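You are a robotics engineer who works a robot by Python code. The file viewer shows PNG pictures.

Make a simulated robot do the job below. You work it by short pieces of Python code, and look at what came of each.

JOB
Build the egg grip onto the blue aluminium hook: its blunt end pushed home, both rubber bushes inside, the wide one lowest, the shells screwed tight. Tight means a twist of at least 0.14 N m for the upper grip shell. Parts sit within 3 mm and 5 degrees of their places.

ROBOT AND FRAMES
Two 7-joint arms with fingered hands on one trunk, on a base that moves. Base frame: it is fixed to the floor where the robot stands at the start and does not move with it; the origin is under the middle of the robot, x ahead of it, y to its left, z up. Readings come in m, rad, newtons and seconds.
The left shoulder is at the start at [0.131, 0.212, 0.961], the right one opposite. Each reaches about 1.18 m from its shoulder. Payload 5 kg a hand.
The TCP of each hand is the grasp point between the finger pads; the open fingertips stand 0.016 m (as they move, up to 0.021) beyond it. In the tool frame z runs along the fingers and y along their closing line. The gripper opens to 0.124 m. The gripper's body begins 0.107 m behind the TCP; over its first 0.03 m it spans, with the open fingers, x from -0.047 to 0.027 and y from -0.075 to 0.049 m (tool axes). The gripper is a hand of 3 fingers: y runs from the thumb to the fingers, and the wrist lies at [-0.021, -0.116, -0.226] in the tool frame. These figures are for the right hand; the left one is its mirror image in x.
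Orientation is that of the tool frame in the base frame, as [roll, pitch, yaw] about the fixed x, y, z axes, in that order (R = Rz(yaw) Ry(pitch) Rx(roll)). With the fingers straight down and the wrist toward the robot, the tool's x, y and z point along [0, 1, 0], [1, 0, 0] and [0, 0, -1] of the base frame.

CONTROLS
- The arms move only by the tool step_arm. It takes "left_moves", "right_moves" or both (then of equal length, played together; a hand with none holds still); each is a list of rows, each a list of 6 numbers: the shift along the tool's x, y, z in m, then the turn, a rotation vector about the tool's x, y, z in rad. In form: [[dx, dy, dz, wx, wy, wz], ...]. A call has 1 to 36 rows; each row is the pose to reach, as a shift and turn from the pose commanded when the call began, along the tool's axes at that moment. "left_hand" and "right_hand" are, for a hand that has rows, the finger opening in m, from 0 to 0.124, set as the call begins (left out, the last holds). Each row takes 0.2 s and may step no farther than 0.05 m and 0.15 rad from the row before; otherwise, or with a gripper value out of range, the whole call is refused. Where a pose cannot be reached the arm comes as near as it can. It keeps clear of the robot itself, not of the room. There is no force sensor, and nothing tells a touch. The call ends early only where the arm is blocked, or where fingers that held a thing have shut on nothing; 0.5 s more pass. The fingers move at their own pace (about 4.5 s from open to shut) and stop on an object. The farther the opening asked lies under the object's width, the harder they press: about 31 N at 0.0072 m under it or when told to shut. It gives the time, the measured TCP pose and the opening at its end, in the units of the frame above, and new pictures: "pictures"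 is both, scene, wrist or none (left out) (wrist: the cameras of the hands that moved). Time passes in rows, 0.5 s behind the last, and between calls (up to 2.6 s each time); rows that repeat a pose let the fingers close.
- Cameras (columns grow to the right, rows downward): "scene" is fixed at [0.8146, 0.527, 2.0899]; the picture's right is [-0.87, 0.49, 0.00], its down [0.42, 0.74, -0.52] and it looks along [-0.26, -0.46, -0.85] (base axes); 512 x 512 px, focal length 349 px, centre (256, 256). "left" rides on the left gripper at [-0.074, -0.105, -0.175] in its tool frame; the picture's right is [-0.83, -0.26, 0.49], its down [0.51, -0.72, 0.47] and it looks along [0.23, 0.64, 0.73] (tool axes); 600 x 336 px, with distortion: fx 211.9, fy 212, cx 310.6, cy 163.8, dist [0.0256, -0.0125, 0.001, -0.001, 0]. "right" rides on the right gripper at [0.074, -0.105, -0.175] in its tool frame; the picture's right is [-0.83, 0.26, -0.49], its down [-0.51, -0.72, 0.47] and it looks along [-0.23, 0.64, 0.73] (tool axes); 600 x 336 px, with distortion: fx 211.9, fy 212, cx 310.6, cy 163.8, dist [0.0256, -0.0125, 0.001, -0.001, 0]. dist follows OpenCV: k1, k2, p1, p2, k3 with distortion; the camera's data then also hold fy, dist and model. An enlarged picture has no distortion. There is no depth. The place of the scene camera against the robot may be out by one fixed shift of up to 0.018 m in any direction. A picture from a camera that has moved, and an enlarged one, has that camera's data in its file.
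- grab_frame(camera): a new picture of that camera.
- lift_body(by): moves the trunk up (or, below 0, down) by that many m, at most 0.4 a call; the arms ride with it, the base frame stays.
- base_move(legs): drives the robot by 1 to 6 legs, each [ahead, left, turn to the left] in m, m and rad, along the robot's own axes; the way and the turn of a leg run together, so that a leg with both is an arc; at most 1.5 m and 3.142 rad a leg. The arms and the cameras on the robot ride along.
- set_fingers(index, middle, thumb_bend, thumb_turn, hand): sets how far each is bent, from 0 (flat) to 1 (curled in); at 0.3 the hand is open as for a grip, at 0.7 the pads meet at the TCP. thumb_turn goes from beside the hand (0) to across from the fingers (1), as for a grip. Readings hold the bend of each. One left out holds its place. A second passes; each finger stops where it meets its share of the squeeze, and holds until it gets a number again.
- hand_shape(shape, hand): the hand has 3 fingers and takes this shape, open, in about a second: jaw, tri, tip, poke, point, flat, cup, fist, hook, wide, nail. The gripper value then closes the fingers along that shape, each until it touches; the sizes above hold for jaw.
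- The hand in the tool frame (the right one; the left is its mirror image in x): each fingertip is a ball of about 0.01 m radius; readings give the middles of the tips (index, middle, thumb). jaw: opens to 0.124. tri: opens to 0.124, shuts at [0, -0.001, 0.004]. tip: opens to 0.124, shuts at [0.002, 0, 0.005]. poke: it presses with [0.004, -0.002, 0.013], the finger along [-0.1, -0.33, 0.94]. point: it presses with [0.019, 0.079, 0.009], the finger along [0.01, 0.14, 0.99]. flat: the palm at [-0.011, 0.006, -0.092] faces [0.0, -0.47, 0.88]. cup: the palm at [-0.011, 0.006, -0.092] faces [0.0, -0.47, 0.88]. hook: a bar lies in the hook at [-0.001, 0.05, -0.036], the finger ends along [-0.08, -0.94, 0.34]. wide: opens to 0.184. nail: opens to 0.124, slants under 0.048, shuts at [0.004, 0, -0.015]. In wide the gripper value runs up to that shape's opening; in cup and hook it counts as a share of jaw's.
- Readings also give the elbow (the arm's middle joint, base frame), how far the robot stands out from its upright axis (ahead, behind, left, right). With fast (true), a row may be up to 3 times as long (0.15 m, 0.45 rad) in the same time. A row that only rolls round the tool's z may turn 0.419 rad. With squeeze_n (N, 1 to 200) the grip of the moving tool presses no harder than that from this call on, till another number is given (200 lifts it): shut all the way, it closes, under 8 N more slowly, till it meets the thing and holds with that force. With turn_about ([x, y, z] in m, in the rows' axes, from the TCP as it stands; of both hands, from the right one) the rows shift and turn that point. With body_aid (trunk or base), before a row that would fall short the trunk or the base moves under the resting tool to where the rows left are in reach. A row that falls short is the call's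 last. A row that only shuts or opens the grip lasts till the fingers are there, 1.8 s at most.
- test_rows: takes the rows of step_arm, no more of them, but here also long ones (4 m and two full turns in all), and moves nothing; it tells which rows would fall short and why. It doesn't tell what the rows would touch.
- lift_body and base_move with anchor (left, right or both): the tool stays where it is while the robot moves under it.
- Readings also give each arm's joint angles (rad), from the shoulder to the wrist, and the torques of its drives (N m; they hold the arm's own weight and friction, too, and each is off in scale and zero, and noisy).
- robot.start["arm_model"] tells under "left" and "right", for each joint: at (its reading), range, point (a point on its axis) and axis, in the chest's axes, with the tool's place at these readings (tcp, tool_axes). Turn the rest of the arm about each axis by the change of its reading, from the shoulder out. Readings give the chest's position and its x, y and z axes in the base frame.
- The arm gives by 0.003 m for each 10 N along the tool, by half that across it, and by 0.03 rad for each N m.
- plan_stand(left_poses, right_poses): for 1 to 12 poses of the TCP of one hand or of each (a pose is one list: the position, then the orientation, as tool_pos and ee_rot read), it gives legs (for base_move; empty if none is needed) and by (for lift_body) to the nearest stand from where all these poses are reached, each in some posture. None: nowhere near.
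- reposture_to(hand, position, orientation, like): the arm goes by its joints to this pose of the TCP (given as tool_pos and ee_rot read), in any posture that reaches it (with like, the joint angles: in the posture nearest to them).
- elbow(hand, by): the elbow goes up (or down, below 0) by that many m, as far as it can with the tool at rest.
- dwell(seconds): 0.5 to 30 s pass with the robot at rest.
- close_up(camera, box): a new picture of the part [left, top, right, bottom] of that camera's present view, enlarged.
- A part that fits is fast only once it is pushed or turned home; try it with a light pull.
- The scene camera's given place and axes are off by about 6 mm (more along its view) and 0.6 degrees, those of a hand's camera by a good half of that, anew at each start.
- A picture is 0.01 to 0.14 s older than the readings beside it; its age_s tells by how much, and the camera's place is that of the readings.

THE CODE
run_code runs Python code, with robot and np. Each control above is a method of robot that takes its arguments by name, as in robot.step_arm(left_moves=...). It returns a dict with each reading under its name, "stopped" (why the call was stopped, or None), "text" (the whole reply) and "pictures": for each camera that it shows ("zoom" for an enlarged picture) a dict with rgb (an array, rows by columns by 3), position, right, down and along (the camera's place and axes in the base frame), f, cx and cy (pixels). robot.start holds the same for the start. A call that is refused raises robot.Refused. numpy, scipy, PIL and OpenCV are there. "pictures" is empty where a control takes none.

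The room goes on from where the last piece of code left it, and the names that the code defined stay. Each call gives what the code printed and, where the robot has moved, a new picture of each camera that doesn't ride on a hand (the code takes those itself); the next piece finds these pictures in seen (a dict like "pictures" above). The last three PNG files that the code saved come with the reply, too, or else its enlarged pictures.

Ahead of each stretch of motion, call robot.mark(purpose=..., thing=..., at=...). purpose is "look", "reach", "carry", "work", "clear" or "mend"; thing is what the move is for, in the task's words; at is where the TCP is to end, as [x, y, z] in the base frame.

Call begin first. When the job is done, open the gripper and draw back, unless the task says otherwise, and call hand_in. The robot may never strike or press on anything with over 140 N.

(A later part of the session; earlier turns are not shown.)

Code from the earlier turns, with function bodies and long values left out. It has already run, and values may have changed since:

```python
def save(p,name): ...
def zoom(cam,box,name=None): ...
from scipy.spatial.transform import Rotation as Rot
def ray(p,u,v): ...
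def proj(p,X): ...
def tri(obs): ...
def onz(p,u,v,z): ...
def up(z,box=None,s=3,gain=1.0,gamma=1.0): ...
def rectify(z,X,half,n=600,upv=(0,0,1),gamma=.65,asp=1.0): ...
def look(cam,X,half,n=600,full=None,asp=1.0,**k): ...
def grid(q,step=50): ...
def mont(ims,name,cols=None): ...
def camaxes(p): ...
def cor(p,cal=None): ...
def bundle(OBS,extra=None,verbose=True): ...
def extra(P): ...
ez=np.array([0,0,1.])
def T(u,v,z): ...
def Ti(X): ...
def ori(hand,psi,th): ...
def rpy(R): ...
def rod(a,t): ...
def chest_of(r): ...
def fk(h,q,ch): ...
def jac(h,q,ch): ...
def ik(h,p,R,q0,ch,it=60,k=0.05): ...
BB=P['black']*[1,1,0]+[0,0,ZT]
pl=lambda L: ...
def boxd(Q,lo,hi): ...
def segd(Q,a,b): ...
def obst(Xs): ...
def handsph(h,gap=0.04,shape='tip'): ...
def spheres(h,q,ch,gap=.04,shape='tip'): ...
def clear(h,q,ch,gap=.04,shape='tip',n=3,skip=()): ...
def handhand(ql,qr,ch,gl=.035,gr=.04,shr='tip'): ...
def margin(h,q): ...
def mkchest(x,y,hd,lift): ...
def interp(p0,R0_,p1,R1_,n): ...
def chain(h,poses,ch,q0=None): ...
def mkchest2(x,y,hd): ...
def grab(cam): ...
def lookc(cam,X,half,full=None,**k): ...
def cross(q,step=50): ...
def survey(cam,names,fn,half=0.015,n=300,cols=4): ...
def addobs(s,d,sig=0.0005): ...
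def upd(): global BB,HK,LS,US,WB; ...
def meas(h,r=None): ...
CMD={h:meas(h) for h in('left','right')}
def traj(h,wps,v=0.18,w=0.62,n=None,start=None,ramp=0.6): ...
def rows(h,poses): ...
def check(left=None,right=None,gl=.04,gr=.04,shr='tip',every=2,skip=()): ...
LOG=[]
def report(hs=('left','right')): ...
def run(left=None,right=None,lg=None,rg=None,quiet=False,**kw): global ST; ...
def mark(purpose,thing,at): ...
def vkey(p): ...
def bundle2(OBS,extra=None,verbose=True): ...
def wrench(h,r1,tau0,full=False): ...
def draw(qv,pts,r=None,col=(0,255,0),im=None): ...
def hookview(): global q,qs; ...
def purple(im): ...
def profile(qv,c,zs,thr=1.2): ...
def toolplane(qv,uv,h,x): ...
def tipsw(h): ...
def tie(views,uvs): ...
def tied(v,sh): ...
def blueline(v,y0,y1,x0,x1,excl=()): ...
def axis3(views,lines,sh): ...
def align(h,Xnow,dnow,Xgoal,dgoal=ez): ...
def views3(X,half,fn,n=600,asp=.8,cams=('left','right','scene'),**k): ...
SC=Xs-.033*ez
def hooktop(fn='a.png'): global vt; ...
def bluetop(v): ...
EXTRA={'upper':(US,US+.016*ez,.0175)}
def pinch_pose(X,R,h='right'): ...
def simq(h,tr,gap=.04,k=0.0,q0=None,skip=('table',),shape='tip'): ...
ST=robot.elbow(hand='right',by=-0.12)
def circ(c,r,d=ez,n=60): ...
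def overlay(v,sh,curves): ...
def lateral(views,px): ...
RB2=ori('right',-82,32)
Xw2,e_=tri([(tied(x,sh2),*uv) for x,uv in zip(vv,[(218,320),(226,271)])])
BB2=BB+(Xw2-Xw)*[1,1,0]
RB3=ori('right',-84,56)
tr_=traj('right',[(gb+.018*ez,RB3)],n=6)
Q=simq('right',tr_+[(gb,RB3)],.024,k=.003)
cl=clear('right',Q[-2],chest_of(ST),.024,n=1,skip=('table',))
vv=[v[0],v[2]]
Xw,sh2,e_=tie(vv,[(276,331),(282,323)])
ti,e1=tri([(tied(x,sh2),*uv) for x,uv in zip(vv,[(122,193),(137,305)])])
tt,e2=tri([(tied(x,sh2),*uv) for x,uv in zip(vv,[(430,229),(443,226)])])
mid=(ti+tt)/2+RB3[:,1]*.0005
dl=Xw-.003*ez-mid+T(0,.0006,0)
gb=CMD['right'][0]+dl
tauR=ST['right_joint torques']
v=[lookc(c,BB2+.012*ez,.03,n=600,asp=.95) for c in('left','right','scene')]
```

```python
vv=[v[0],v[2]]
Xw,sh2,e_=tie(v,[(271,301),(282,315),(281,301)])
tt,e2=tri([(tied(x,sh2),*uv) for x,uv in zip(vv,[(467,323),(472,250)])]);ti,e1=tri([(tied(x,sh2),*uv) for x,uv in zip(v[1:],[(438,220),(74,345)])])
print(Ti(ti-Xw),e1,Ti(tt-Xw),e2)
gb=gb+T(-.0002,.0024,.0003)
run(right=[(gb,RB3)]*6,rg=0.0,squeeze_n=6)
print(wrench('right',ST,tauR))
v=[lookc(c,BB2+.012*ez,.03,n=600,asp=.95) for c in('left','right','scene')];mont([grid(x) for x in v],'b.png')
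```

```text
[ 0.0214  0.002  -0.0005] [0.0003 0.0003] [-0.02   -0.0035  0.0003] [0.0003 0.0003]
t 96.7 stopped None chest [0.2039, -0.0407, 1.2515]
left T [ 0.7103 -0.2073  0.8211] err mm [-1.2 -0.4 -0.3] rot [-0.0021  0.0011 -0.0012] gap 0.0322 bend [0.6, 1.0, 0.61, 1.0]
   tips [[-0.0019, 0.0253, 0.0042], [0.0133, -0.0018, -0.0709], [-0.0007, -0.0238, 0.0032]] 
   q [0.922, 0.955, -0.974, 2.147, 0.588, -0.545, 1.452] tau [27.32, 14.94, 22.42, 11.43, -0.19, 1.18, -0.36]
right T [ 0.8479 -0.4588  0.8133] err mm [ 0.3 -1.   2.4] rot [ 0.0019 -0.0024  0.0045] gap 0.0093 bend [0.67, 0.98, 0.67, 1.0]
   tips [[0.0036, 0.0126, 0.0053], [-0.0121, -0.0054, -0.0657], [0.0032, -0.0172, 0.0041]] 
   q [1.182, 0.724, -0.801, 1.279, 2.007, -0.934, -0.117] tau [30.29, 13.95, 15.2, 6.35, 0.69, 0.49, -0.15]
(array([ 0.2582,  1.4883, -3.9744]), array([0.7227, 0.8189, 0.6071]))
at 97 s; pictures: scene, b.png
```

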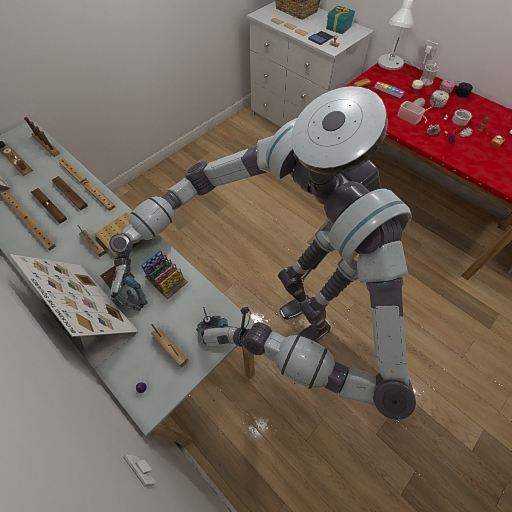

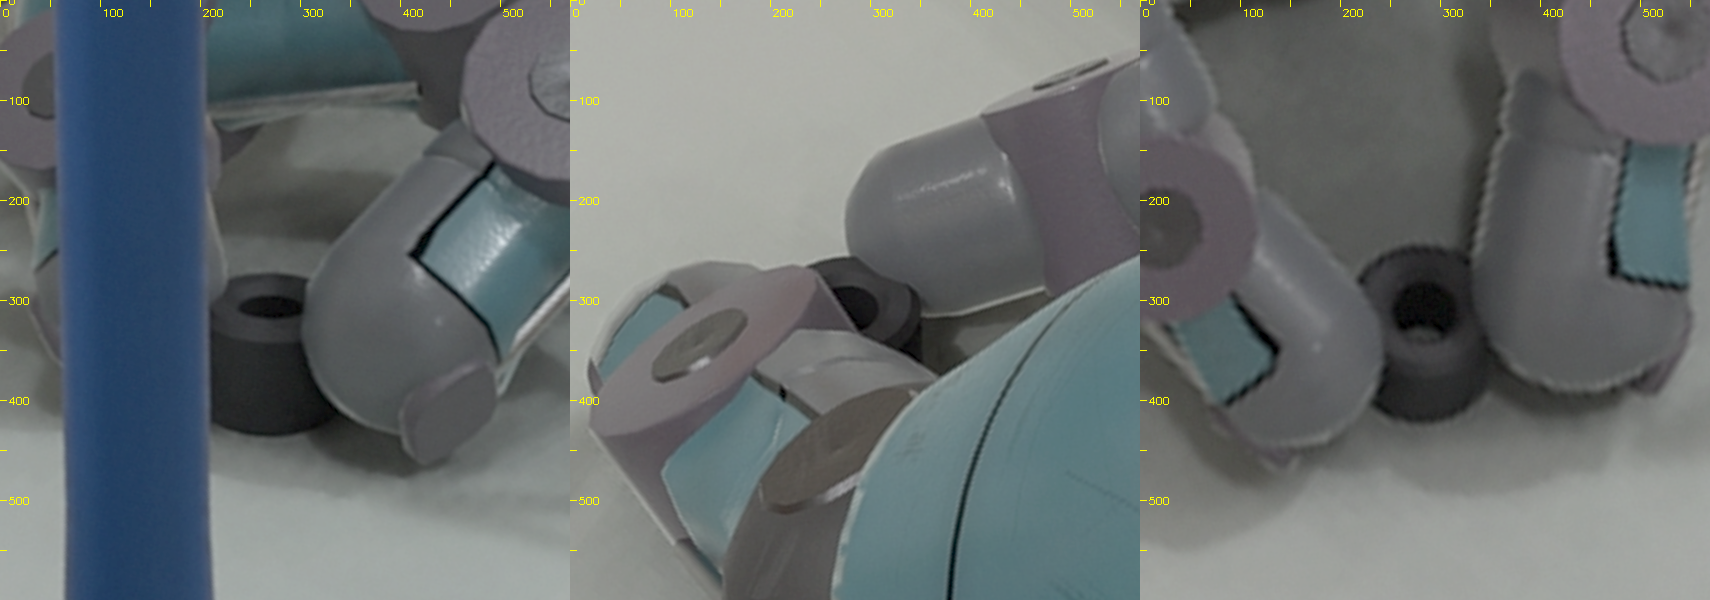

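```python
bxr=[255,180,335,225]
za=zoom('right',bxr)
mark('carry','narrow rubber bush',pinch_pose(SC+.049*ez,RB3))
run(right=[(gb+z*ez,RB3) for z in(.002,.004,.006,.0065)])
if ST['stopped']:CMD['right']=meas('right')
zb_=zoom('right',bxr);mont([up(za,s=1,gamma=.6),up(zb_,s=1,gamma=.6)],'a.png')
v=[lookc(c,BB2+.012*ez,.03,n=600,asp=.95) for c in('left','right','scene')];mont([grid(x) for x in v],'b.png')
```

```text
t 97.9 stopped None chest [0.2045, -0.0397, 1.2524]
left T [ 0.7107 -0.2074  0.821 ] err mm [-0.8 -0.5 -0.4] rot [-0.0021  0.0011 -0.0012] gap 0.0322 bend [0.6, 1.0, 0.61, 1.0]
   tips [[-0.0019, 0.0253, 0.0042], [0.0133, -0.0018, -0.0709], [-0.0007, -0.0238, 0.0032]] 
   q [0.922, 0.955, -0.972, 2.147, 0.588, -0.545, 1.452] tau [26.81, 14.1, 22.03, 11.54, -0.04, 1.29, -0.33]
right T [ 0.848  -0.4574  0.8167] err mm [ 0.4  0.5 -0.7] rot [-0.002  -0.0039  0.0039] gap 0.0088 bend [0.65, 0.98, 0.67, 1.0]
   tips [[0.0025, 0.0133, 0.0056], [-0.0117, -0.0039, -0.0658], [0.0004, -0.0162, 0.0043]] 
   q [1.183, 0.73, -0.801, 1.29, 2.004, -0.932, -0.108] tau [33.27, 15.45, 17.1, 7.69, 1.49, 0.55, 0.15]
at 98 s; pictures: scene, a.png, b.png
```

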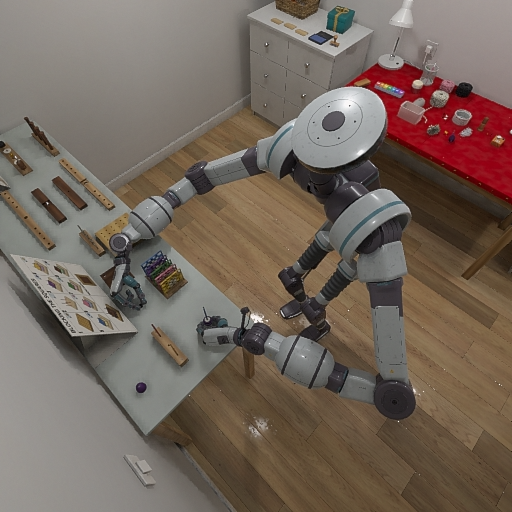

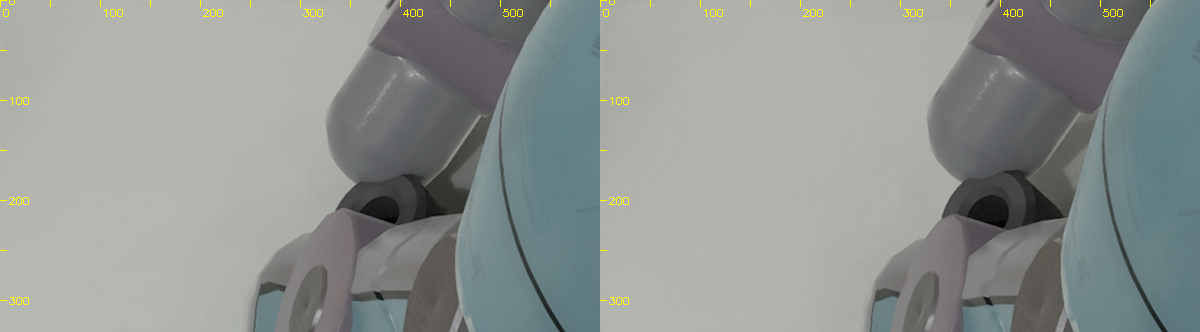

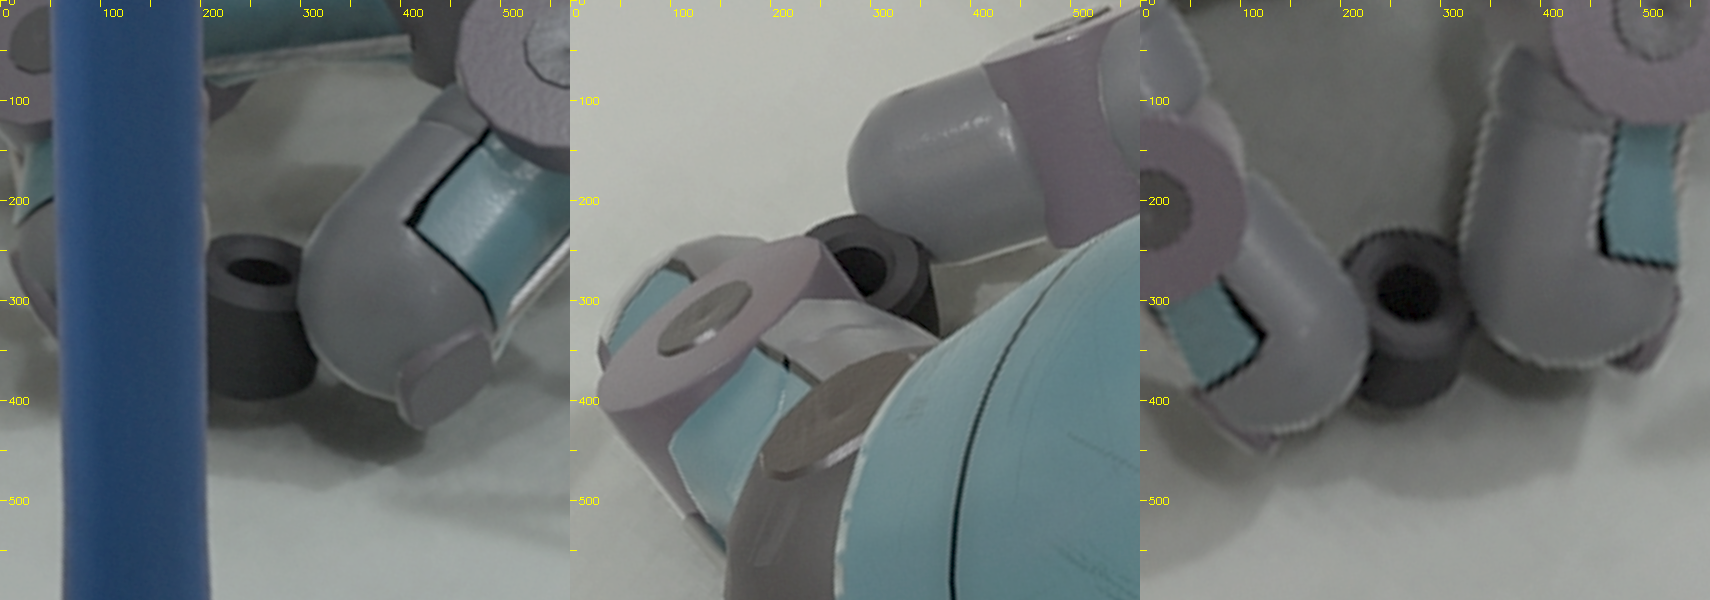

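```python
ST=robot.dwell(seconds=1.5);report(['right'])
zc=zoom('right',bxr);mont([up(zb_,s=1,gamma=.6),up(zc,s=1,gamma=.6)],'a.png')
v=[lookc(c,BB2+.012*ez,.03,n=600,asp=.95) for c in('left','right','scene')];mont([grid(x) for x in v],'b.png')
```

```text
t 99.4 stopped None chest [0.2045, -0.0397, 1.2524]
right T [ 0.848  -0.4573  0.8166] err mm [ 0.4  0.5 -0.8] rot [-0.002  -0.0039  0.0039] gap 0.0086 bend [0.65, 0.97, 0.67, 1.0]
   tips [[0.0031, 0.0153, 0.006], [-0.0121, -0.0043, -0.0631], [0.0023, -0.0161, 0.004]] 
   q [1.183, 0.73, -0.801, 1.29, 2.004, -0.932, -0.108] tau [33.35, 16.14, 17.76, 7.59, 1.44, 0.65, 0.19]
at 99 s; pictures: scene, a.png, b.png
```

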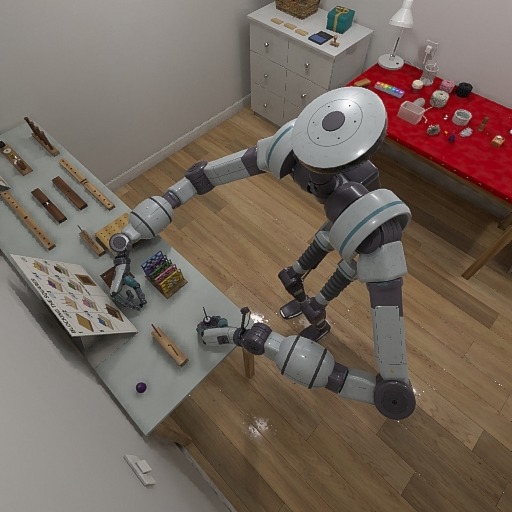

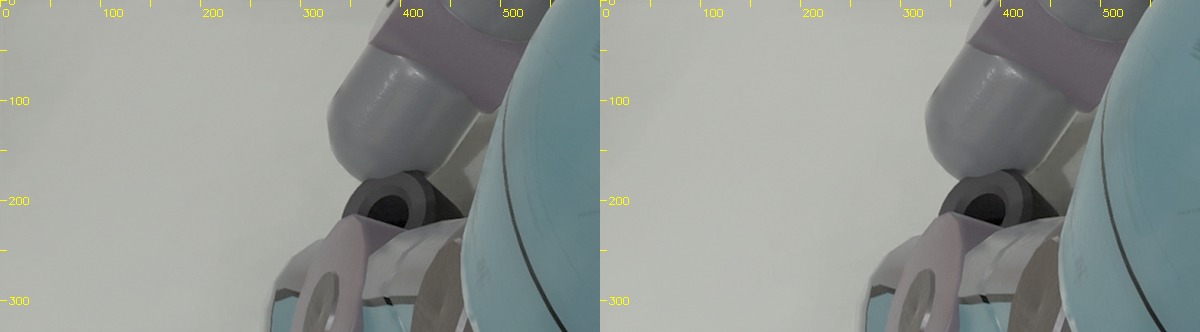

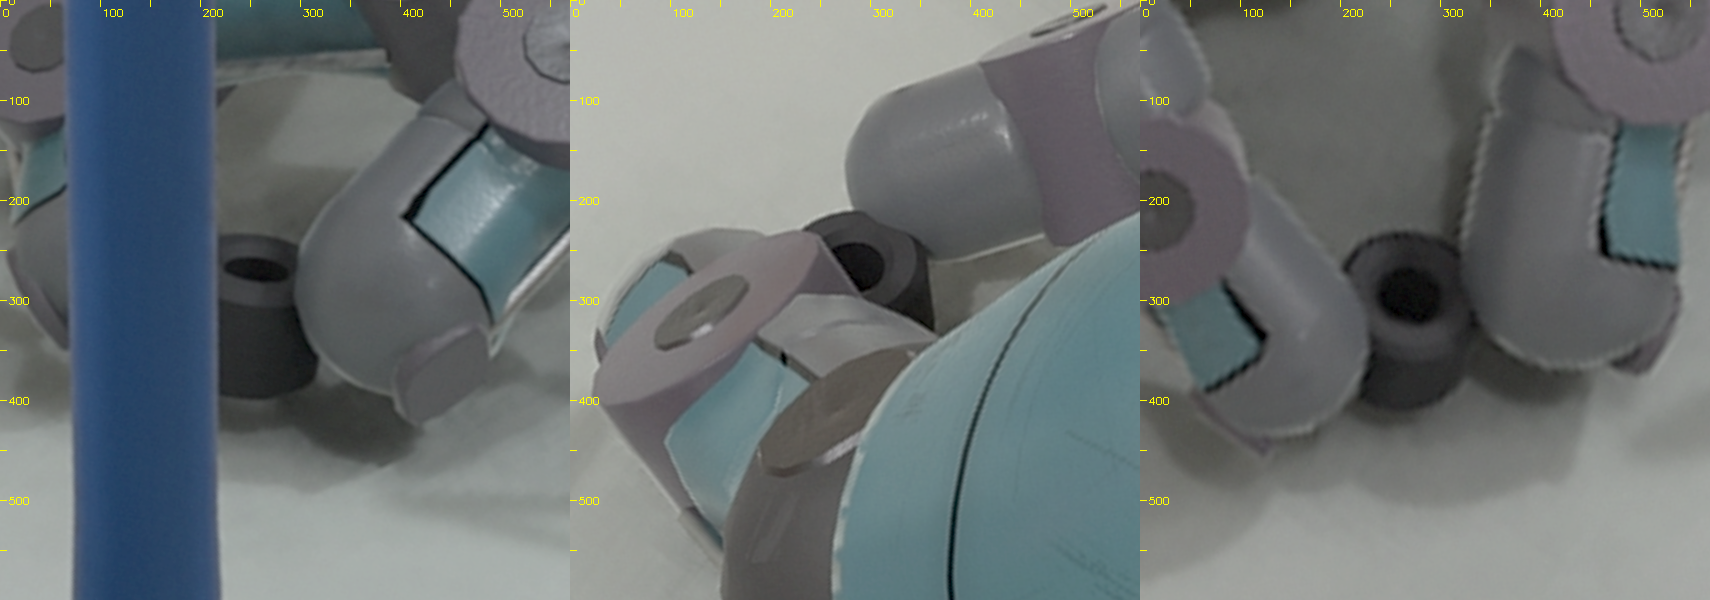

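```python
vv=[v[0],v[2]]
bt,sh2,e_=tie(vv,[(254,265),(270,293)]);bb,e2=tri([(tied(x,sh2),*uv) for x,uv in zip(vv,[(249,375),(259,344)])])
db=(bt-bb)/np.linalg.norm(bt-bb);print(Ti(db),np.linalg.norm(bt-bb),e2)
p0,R0_=CMD['right']
bb_tool=R0_.T@(bb-(Xw-(BB2+.0115*ez))-p0);db_tool=R0_.T@db;print(bb_tool,db_tool)
RB4=ori('right',-92,56);d4=RB4@db_tool;RB4=Rot.from_rotvec(np.cross(d4,ez)).as_matrix()@RB4
HTc=T(.7095,-.2112,.9558)
pa=HTc+.008*ez-RB4@bb_tool
tr_=traj('right',[(p0+T(0,.004,.04),R0_),(T(.83,-.42,.93),R0_),(T(.775,-.33,.98),RB4),(pa+T(.01,-.025,.006),RB4),(pa,RB4)],v=.11,ramp=.8)
Q=simq('right',tr_,.012,k=.003,skip=('table','hook'))
cl=min(clear('right',q_,chest_of(ST),.012,n=1,skip=('table','hook','knob','knob2'))[0] for q_ in Q);print(cl,len(tr_))
if cl[0]>.012:
    vh=views3(HTc,.02,'a.png',n=400,cams=('left','scene'))
    run(right=tr_)
    if ST['stopped']:CMD['right']=meas('right')
    vb=views3(HTc+.008*ez,.025,'b.png',n=750,asp=.7)
```

```text
[-0.0905  0.0948  0.9914] 0.01268843539069947 [0.0002 0.0002]
[-0.0071  0.0022  0.0097] [ 0.8799 -0.0801 -0.4683]
end [ 1.18  0.91 -0.97  2.17  1.21 -0.6   1.2 ] q6max -0.59 margin (0.35, 3) maxstep 0.11 err 0.0 [(0.017, 'knob', 'palm'), (0.019, 'knob2', 'palm'), (0.026, 'squares', 'cuff')]
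(0.025, 'easel', 'mid') 22
t 104.3 stopped None chest [0.2051, -0.0386, 1.2502]
left T [ 0.7108 -0.2073  0.8209] err mm [-0.7 -0.4 -0.5] rot [-0.0021  0.0011 -0.0012] gap 0.0322 bend [0.6, 1.0, 0.61, 1.0]
   tips [[-0.0019, 0.0253, 0.0042], [0.0133, -0.0018, -0.0709], [-0.0007, -0.0238, 0.0032]] 
   q [0.923, 0.955, -0.972, 2.149, 0.588, -0.546, 1.452] tau [26.96, 15.14, 22.31, 10.2, -0.05, 1.36, -0.31]
right T [ 0.7089 -0.2166  0.9761] err mm [ 0.9 -0.3  1.3] rot [-0.0018 -0.0022  0.0021] gap 0.0086 bend [0.65, 0.97, 0.67, 1.0]
   tips [[0.0031, 0.0153, 0.006], [-0.0121, -0.0043, -0.0631], [0.0023, -0.0161, 0.004]] 
   q [1.211, 0.913, -0.995, 2.168, 1.213, -0.593, 1.206] tau [25.2, 12.06, 17.51, 5.4, 0.3, 2.1, 0.03]
at 104 s; pictures: scene, a.png, b.png
```

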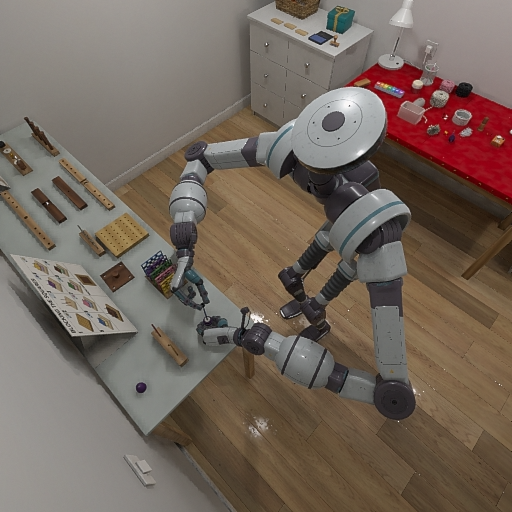

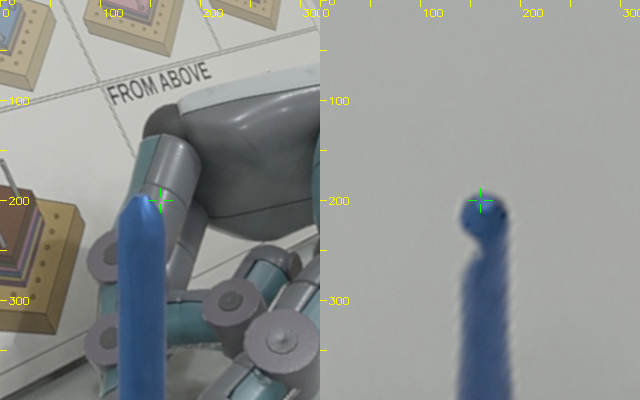

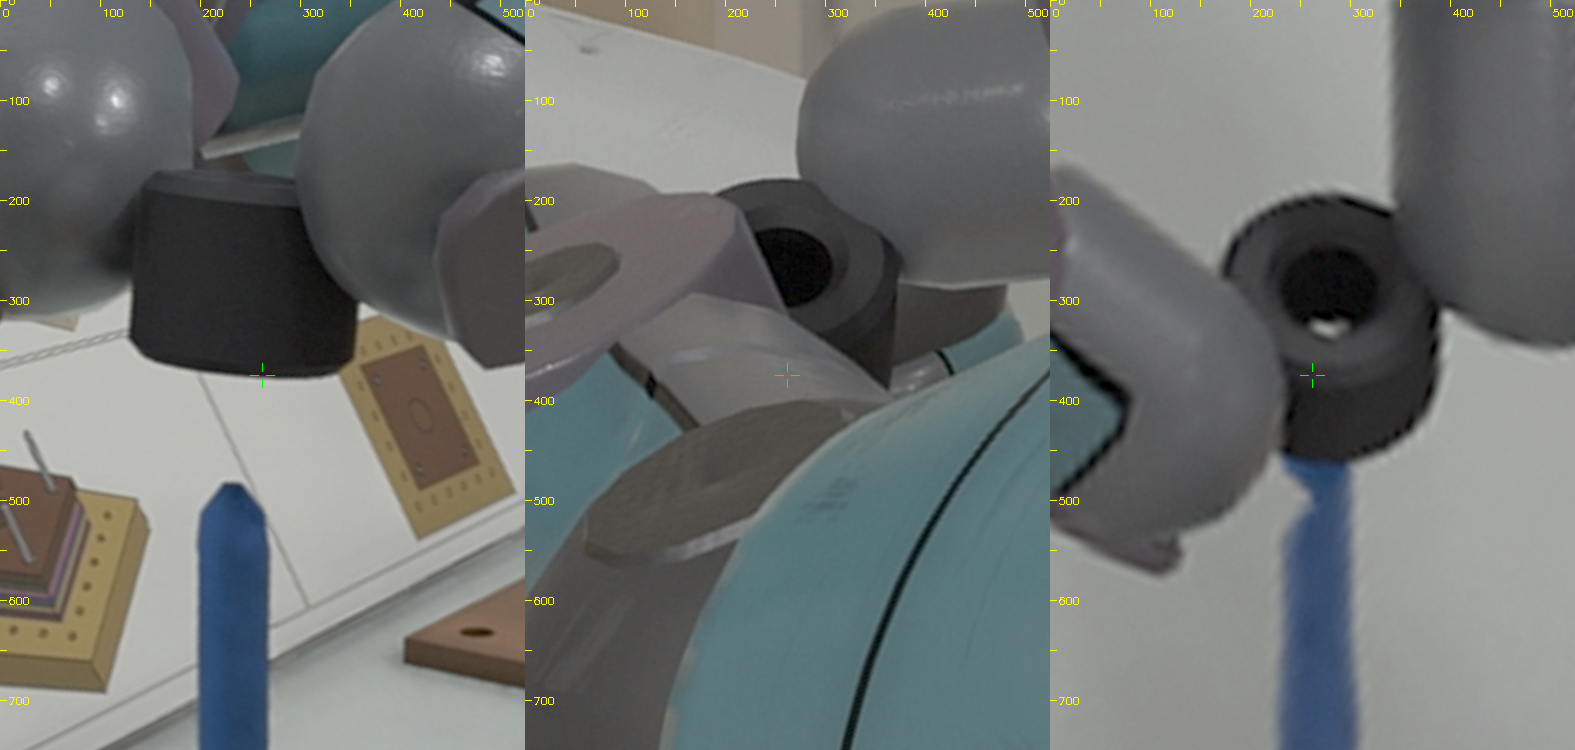

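```python
vv=[vb[0],vb[2]]
HT,sh,e_=tie([vb[0],vh[1]],[(233,484),(164,205)]);print('hook top',Ti(HT),e_,proj(tied(vb[2],sh),HT))
bt,e1=tri([(tied(x,sh),*uv) for x,uv in zip(vv,[(252,178),(280,283)])]);bb,e2=tri([(tied(x,sh),*uv) for x,uv in zip(vv,[(242,361),(281,360)])])
print(Ti(bt-HT),e1,Ti(bb-HT),e2,Ti(lateral(vv,[8.5,13.5])))
db=(bt-bb)/np.linalg.norm(bt-bb);print(Ti(db))
mont([overlay(x,sh,[circ(bt-.001*db,.0073,db),circ(bt-.001*db,.0033,db),circ(bb+.001*db,.0073,db),circ(bb+.001*db,.0033,db),circ(HT,.0005)]) for x in vv],'a.png')
p0,R0_=CMD['right'];dR=Rot.from_rotvec(np.cross(db,ez)).as_matrix()
bbc=p0+R0_@bb_tool
pa=bbc+(HT+.002*ez-bb)-dR@R0_@bb_tool;RB5=dR@R0_
run(right=traj('right',[(pa,RB5)],n=4))
vb=views3(HTc+.006*ez,.02,'b.png',n=700,asp=.75)
print([proj(tied(x,sh),HT) for x in (vb[0],vb[2])])
```

```text
hook top [ 0.7101 -0.2096  0.9569] [0.0007 0.0007] [268.8772 432.814 ]
[-0.0012 -0.0008  0.0205] [0.0001 0.0001] [-0.0009 -0.0005  0.0086] [0.0005 0.0005] [-0.0009  0.0003  0.    ]
[-0.0225 -0.0249  0.9994]
t 105.4 stopped None chest [0.2051, -0.0387, 1.2502]
left T [ 0.7107 -0.2074  0.8209] err mm [-0.8 -0.5 -0.5] rot [-0.0021  0.0011 -0.0012] gap 0.0322 bend [0.6, 1.0, 0.61, 1.0]
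   tips [[-0.0019, 0.0253, 0.0042], [0.0133, -0.0018, -0.0709], [-0.0007, -0.0238, 0.0032]] 
   q [0.923, 0.955, -0.972, 2.149, 0.588, -0.546, 1.452] tau [27.0, 16.16, 21.44, 12.22, 0.12, 1.38, -0.46]
right T [ 0.7108 -0.2152  0.9698] err mm [1.6 0.3 1.4] rot [ 0.0013 -0.0006  0.005 ] gap 0.0086 bend [0.65, 0.97, 0.67, 1.0]
   tips [[0.0031, 0.0153, 0.006], [-0.0121, -0.0043, -0.0631], [0.0023, -0.0161, 0.004]] 
   q [1.22, 0.904, -1.002, 2.159, 1.208, -0.625, 1.216] tau [25.11, 12.27, 17.96, 6.49, 0.23, 2.12, 0.18]
[array([227.886 , 443.1216]), array([269.8306, 402.7747])]
at 105 s; pictures: scene, a.png, b.png
```

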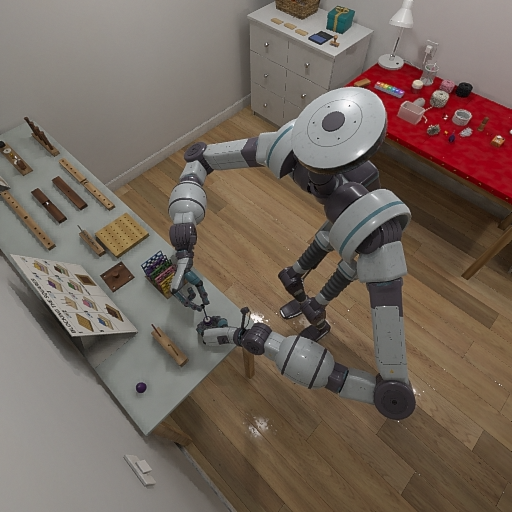

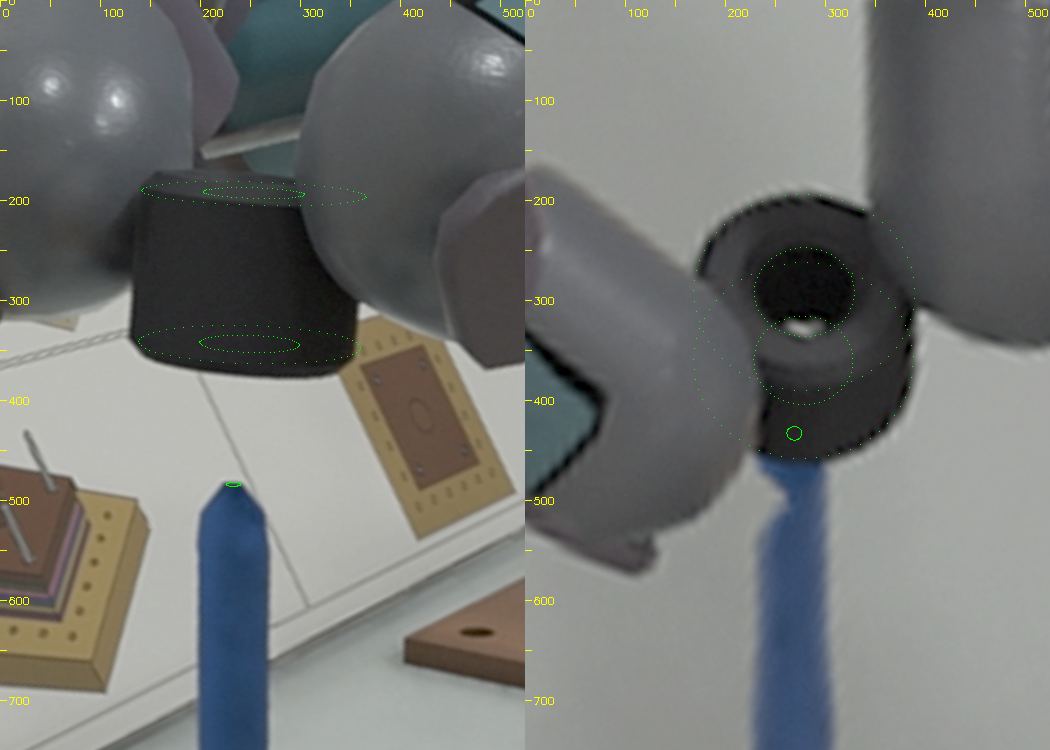

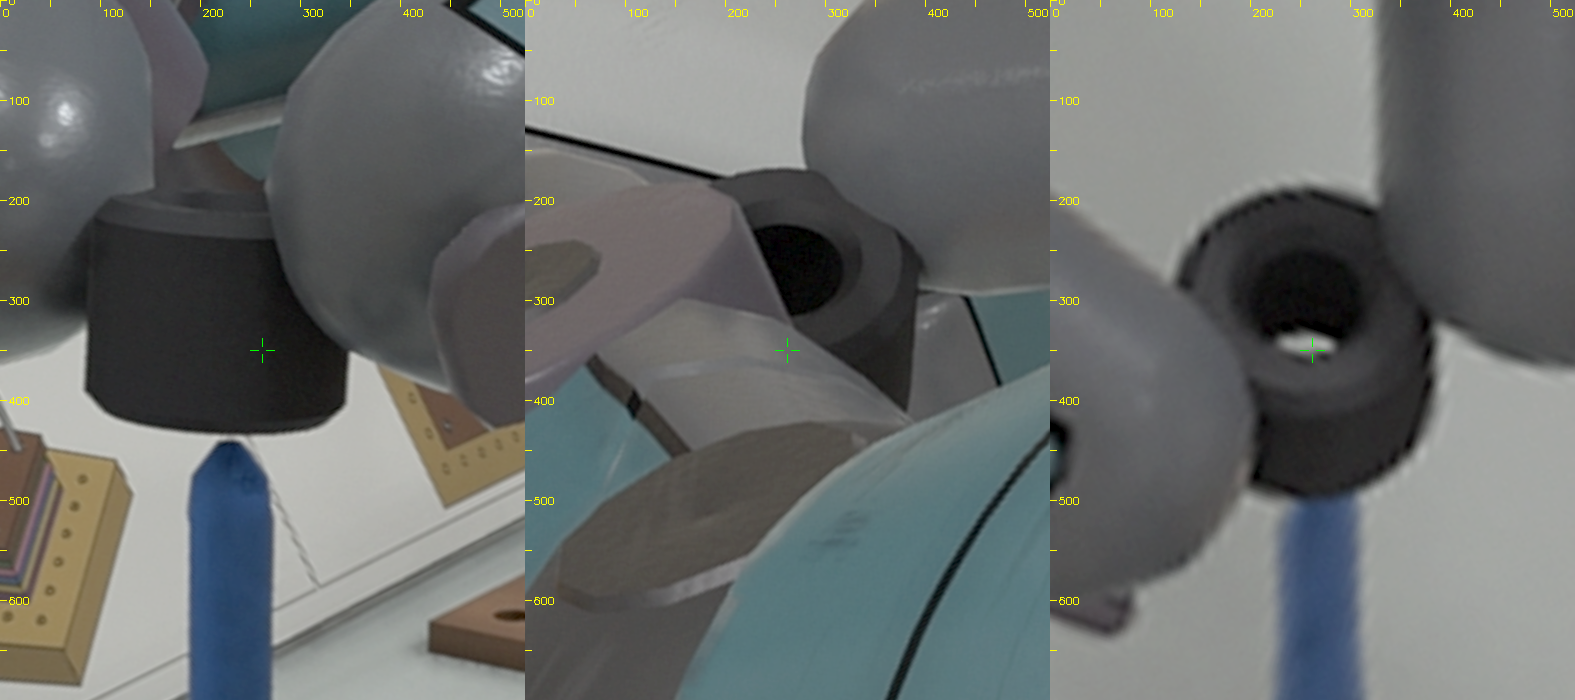

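```python
d=lateral([vb[0],vb[2]],[-13,-13]);print(Ti(d))
tauR=np.mean([l[1]['right_joint torques'] for l in LOG[-2:]],0)
pa=CMD['right'][0]-d*.9
run(right=[(pa-z*ez,RB5) for z in(.0003,.0015,.004,.008,.012,.016)])
if ST['stopped']:CMD['right']=meas('right')
vb=views3(HTc-.008*ez,.025,'b.png',n=700,asp=.75)
print([proj(tied(x,sh),HT) for x in (vb[0],vb[2])])
```

```text
[0.0008 0.     0.    ]
t 106.9 stopped None chest [0.2051, -0.0387, 1.2501]
left T [ 0.7107 -0.2074  0.8209] err mm [-0.8 -0.5 -0.5] rot [-0.0021  0.0011 -0.0012] gap 0.0322 bend [0.6, 1.0, 0.61, 1.0]
   tips [[-0.0019, 0.0253, 0.0042], [0.0133, -0.0018, -0.0709], [-0.0007, -0.0238, 0.0032]] 
   q [0.923, 0.955, -0.972, 2.149, 0.588, -0.546, 1.452] tau [26.46, 15.45, 22.51, 11.63, -0.03, 1.21, -0.54]
right T [ 0.7095 -0.2153  0.9532] err mm [1.  0.3 0.8] rot [ 0.0013 -0.0006  0.005 ] gap 0.0086 bend [0.65, 0.97, 0.67, 1.0]
   tips [[0.0031, 0.0153, 0.006], [-0.0121, -0.0043, -0.0631], [0.0023, -0.0161, 0.004]] 
   q [1.197, 0.901, -1.011, 2.145, 1.199, -0.606, 1.196] tau [25.09, 12.87, 18.12, 6.3, 0.45, 2.01, 0.09]
[array([233.4692, 234.1841]), array([267.7435, 310.0404])]
at 107 s; pictures: scene, b.png
```

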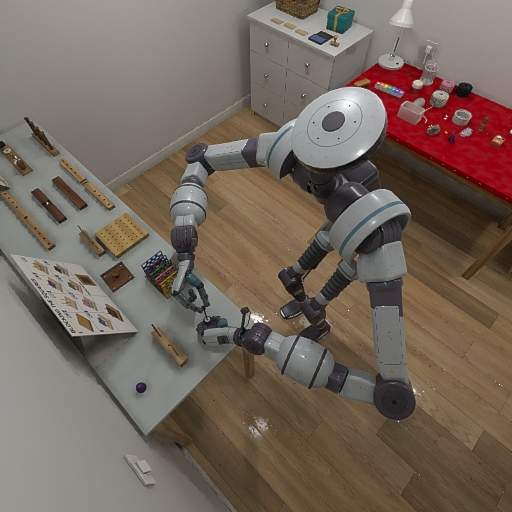

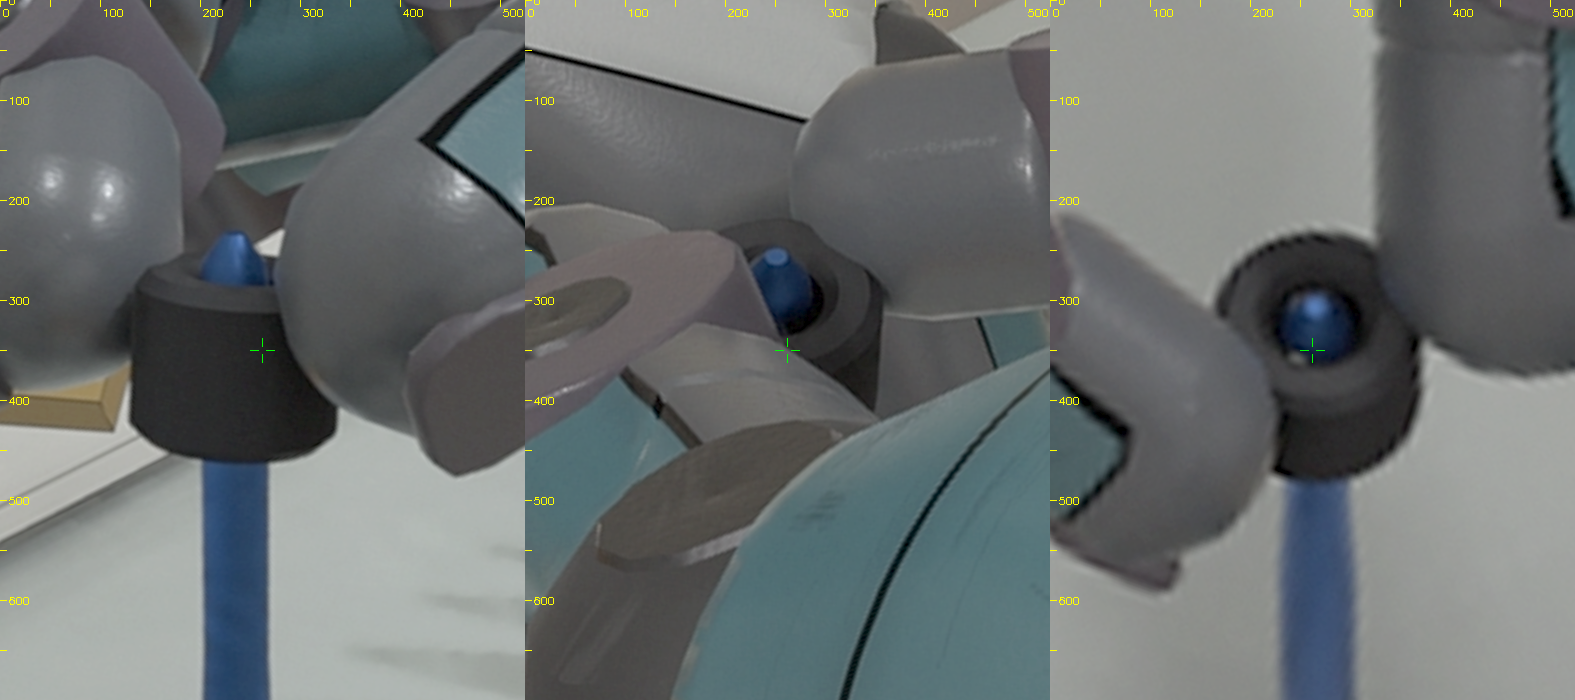

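```python
def about(pose,c,ang,dz=0):
    Rz=Rot.from_rotvec(ez*ang).as_matrix();return c+Rz@(pose[0]-c)+dz*ez,Rz@pose[1]
p0,R0_=CMD['right'];cb=p0+R0_@bb_tool
print('axis in cmd frame',Ti(cb))
for ang in(0,-15,-22):
    tr_=traj('right',[about(CMD['right'],cb,np.radians(ang),-.1025)],v=.06)
    Q=simq('right',tr_,.012,k=.003,skip=('hook',));print(handhand(np.array(ST['left_joint angles']),Q[-1],chest_of(ST),.03,.012))
```

```text
axis in cmd frame [ 0.7097 -0.2107  0.9412]
end [ 1.09  0.87 -1.08  2.03  1.19 -0.47  1.04] q6max -0.47 margin (0.36, 3) maxstep 0.02 err 0.0 [(0.001, 'squares', 'cuff'), (0.037, 'table', 'mid'), (0.117, 'red', 'mid')]
(-0.0, 'index', 'index')
end [ 0.85  0.81 -0.87  2.16  0.6  -0.61  1.56] q6max -0.59 margin (0.35, 3) maxstep 0.07 err 0.0 [(0.036, 'squares', 'palm'), (0.037, 'table', 'mid'), (0.118, 'red', 'mid')]
(0.001, 'index', 'index')
end [ 0.75  0.75 -0.8   2.2   0.39 -0.7   1.7 ] q6max -0.6 margin (0.31, 3) maxstep 0.1 err 0.0 [(0.037, 'table', 'mid'), (0.047, 'squares', 'palm'), (0.118, 'red', 'mid')]
(0.002, 'index', 'index')
at 107 s; pictures: none, as the robot has not moved
```

```python
st=CMD['right'];n=13
ss=(1-np.cos(np.pi*np.arange(1,n+1)/n))/2
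tr_=[about(st,cb,np.radians(-15)*s,-.1025*s) for s in ss]
run(right=tr_)
if ST['stopped']:CMD['right']=meas('right')
vb=views3(SC+.04*ez,.03,'b.png',n=700,asp=.75,gamma=.5)
```

```text
t 109.9 stopped None chest [0.205, -0.0386, 1.2503]
left T [ 0.7107 -0.2073  0.8208] err mm [-0.8 -0.4 -0.6] rot [-0.0021  0.0011 -0.0012] gap 0.0322 bend [0.6, 1.0, 0.61, 1.0]
   tips [[-0.0019, 0.0253, 0.0042], [0.0133, -0.0018, -0.0709], [-0.0007, -0.0238, 0.0032]] 
   q [0.923, 0.955, -0.972, 2.149, 0.588, -0.546, 1.452] tau [27.98, 15.81, 21.48, 12.15, 0.09, 1.19, -0.41]
right T [ 0.7082 -0.2154  0.851 ] err mm [ 0.9 -0.3  1.1] rot [ 0.0022  0.0013 -0.0038] gap 0.0086 bend [0.65, 0.97, 0.67, 1.0]
   tips [[0.0031, 0.0153, 0.006], [-0.0121, -0.0043, -0.0631], [0.0023, -0.0161, 0.004]] 
   q [0.867, 0.808, -0.89, 2.15, 0.588, -0.606, 1.578] tau [20.75, 14.02, 14.55, 9.31, -0.1, 1.62, 0.17]
at 110 s; pictures: scene, b.png
```

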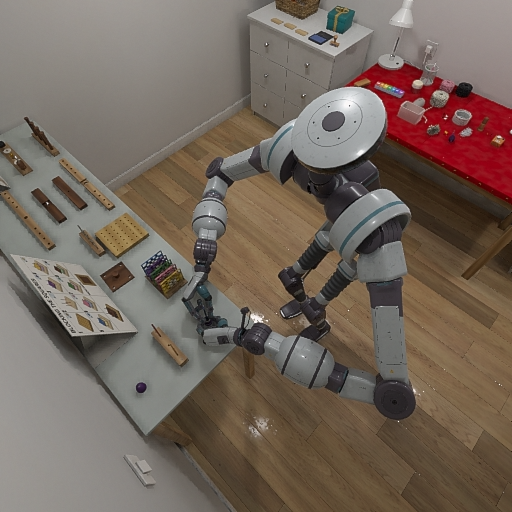

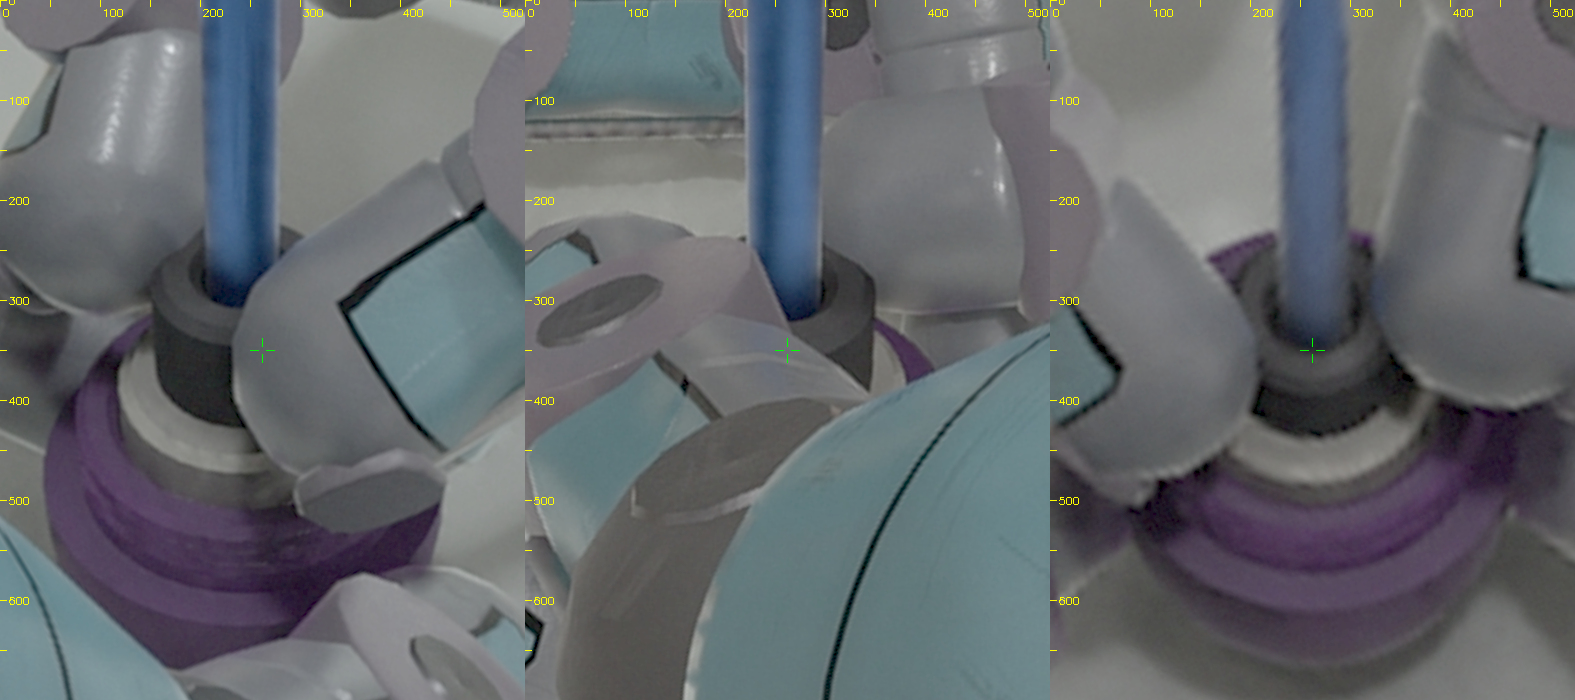

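```python
tauR=ST['right_joint torques'];p0,R0_=CMD['right']
mark('work','narrow rubber bush',p0-.003*ez)
run(right=[(p0-.0015*ez,R0_),(p0-.003*ez,R0_)],quiet=True)
if ST['stopped']:CMD['right']=meas('right')
print(wrench('right',ST,tauR))
vb=views3(SC+.04*ez,.03,'a.png',n=500,asp=.75,gamma=.5)
pb=T(.735,-.285,.93);Rb_=ori('right',-98,42)
mark('clear','narrow rubber bush',pb)
tr_=[(p0-.001*ez,R0_)]+traj('right',[(p0+T(-.006,-.03,.018),R0_),(pb,Rb_)],v=.15,start=(p0-.001*ez,R0_))
Q=simq('right',tr_,.044,k=.003,skip=('hook',))
run(right=tr_,rg=.046)
v=views3(SC+T(.005,.025,.035),.065,'b.png',n=780,asp=1,cams=('right','scene'),gamma=.55)
vl=lookc('left',SC+T(.005,.025,.035),.065,n=780,gamma=.55);mont([vl],'c.png')
```

```text
(array([ 0.3418,  1.0924, -4.4368]), array([1.7202, 1.4334, 0.8871]))
end [ 1.24  0.94 -1.    2.16  0.92 -0.8   1.25] q6max -0.57 margin (0.32, 3) maxstep 0.11 err 0.0 [(0.012, 'squares', 'palm'), (0.036, 'table', 'mid'), (0.09, 'red', 'index')]
t 113.0 stopped None chest [0.2043, -0.0398, 1.2512]
left T [ 0.7106 -0.2072  0.8213] err mm [-0.9 -0.4 -0.1] rot [-0.0021  0.0011 -0.0012] gap 0.0313 bend [0.6, 1.0, 0.61, 1.0]
   tips [[-0.0019, 0.0253, 0.0042], [0.0133, -0.0018, -0.0709], [0.0005, -0.0236, 0.0032]] 
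   q [0.922, 0.955, -0.974, 2.147, 0.588, -0.545, 1.452] tau [26.25, 15.39, 19.63, 11.82, -0.01, 1.13, -0.6]
right T [ 0.7358 -0.2844  0.9307] err mm [0.8 0.6 0.7] rot [-0.0013 -0.0018  0.003 ] gap 0.0416 bend [0.54, 0.93, 0.57, 1.0]
   tips [[0.001, 0.0326, 0.0052], [-0.0126, -0.0036, -0.0566], [0.0002, -0.0329, 0.0039]] 
   q [1.236, 0.934, -0.997, 2.157, 0.923, -0.801, 1.241] tau [26.25, 13.12, 18.83, 5.55, -0.08, 1.76, 0.31]
at 113 s; pictures: scene, a.png, b.png, c.png
```

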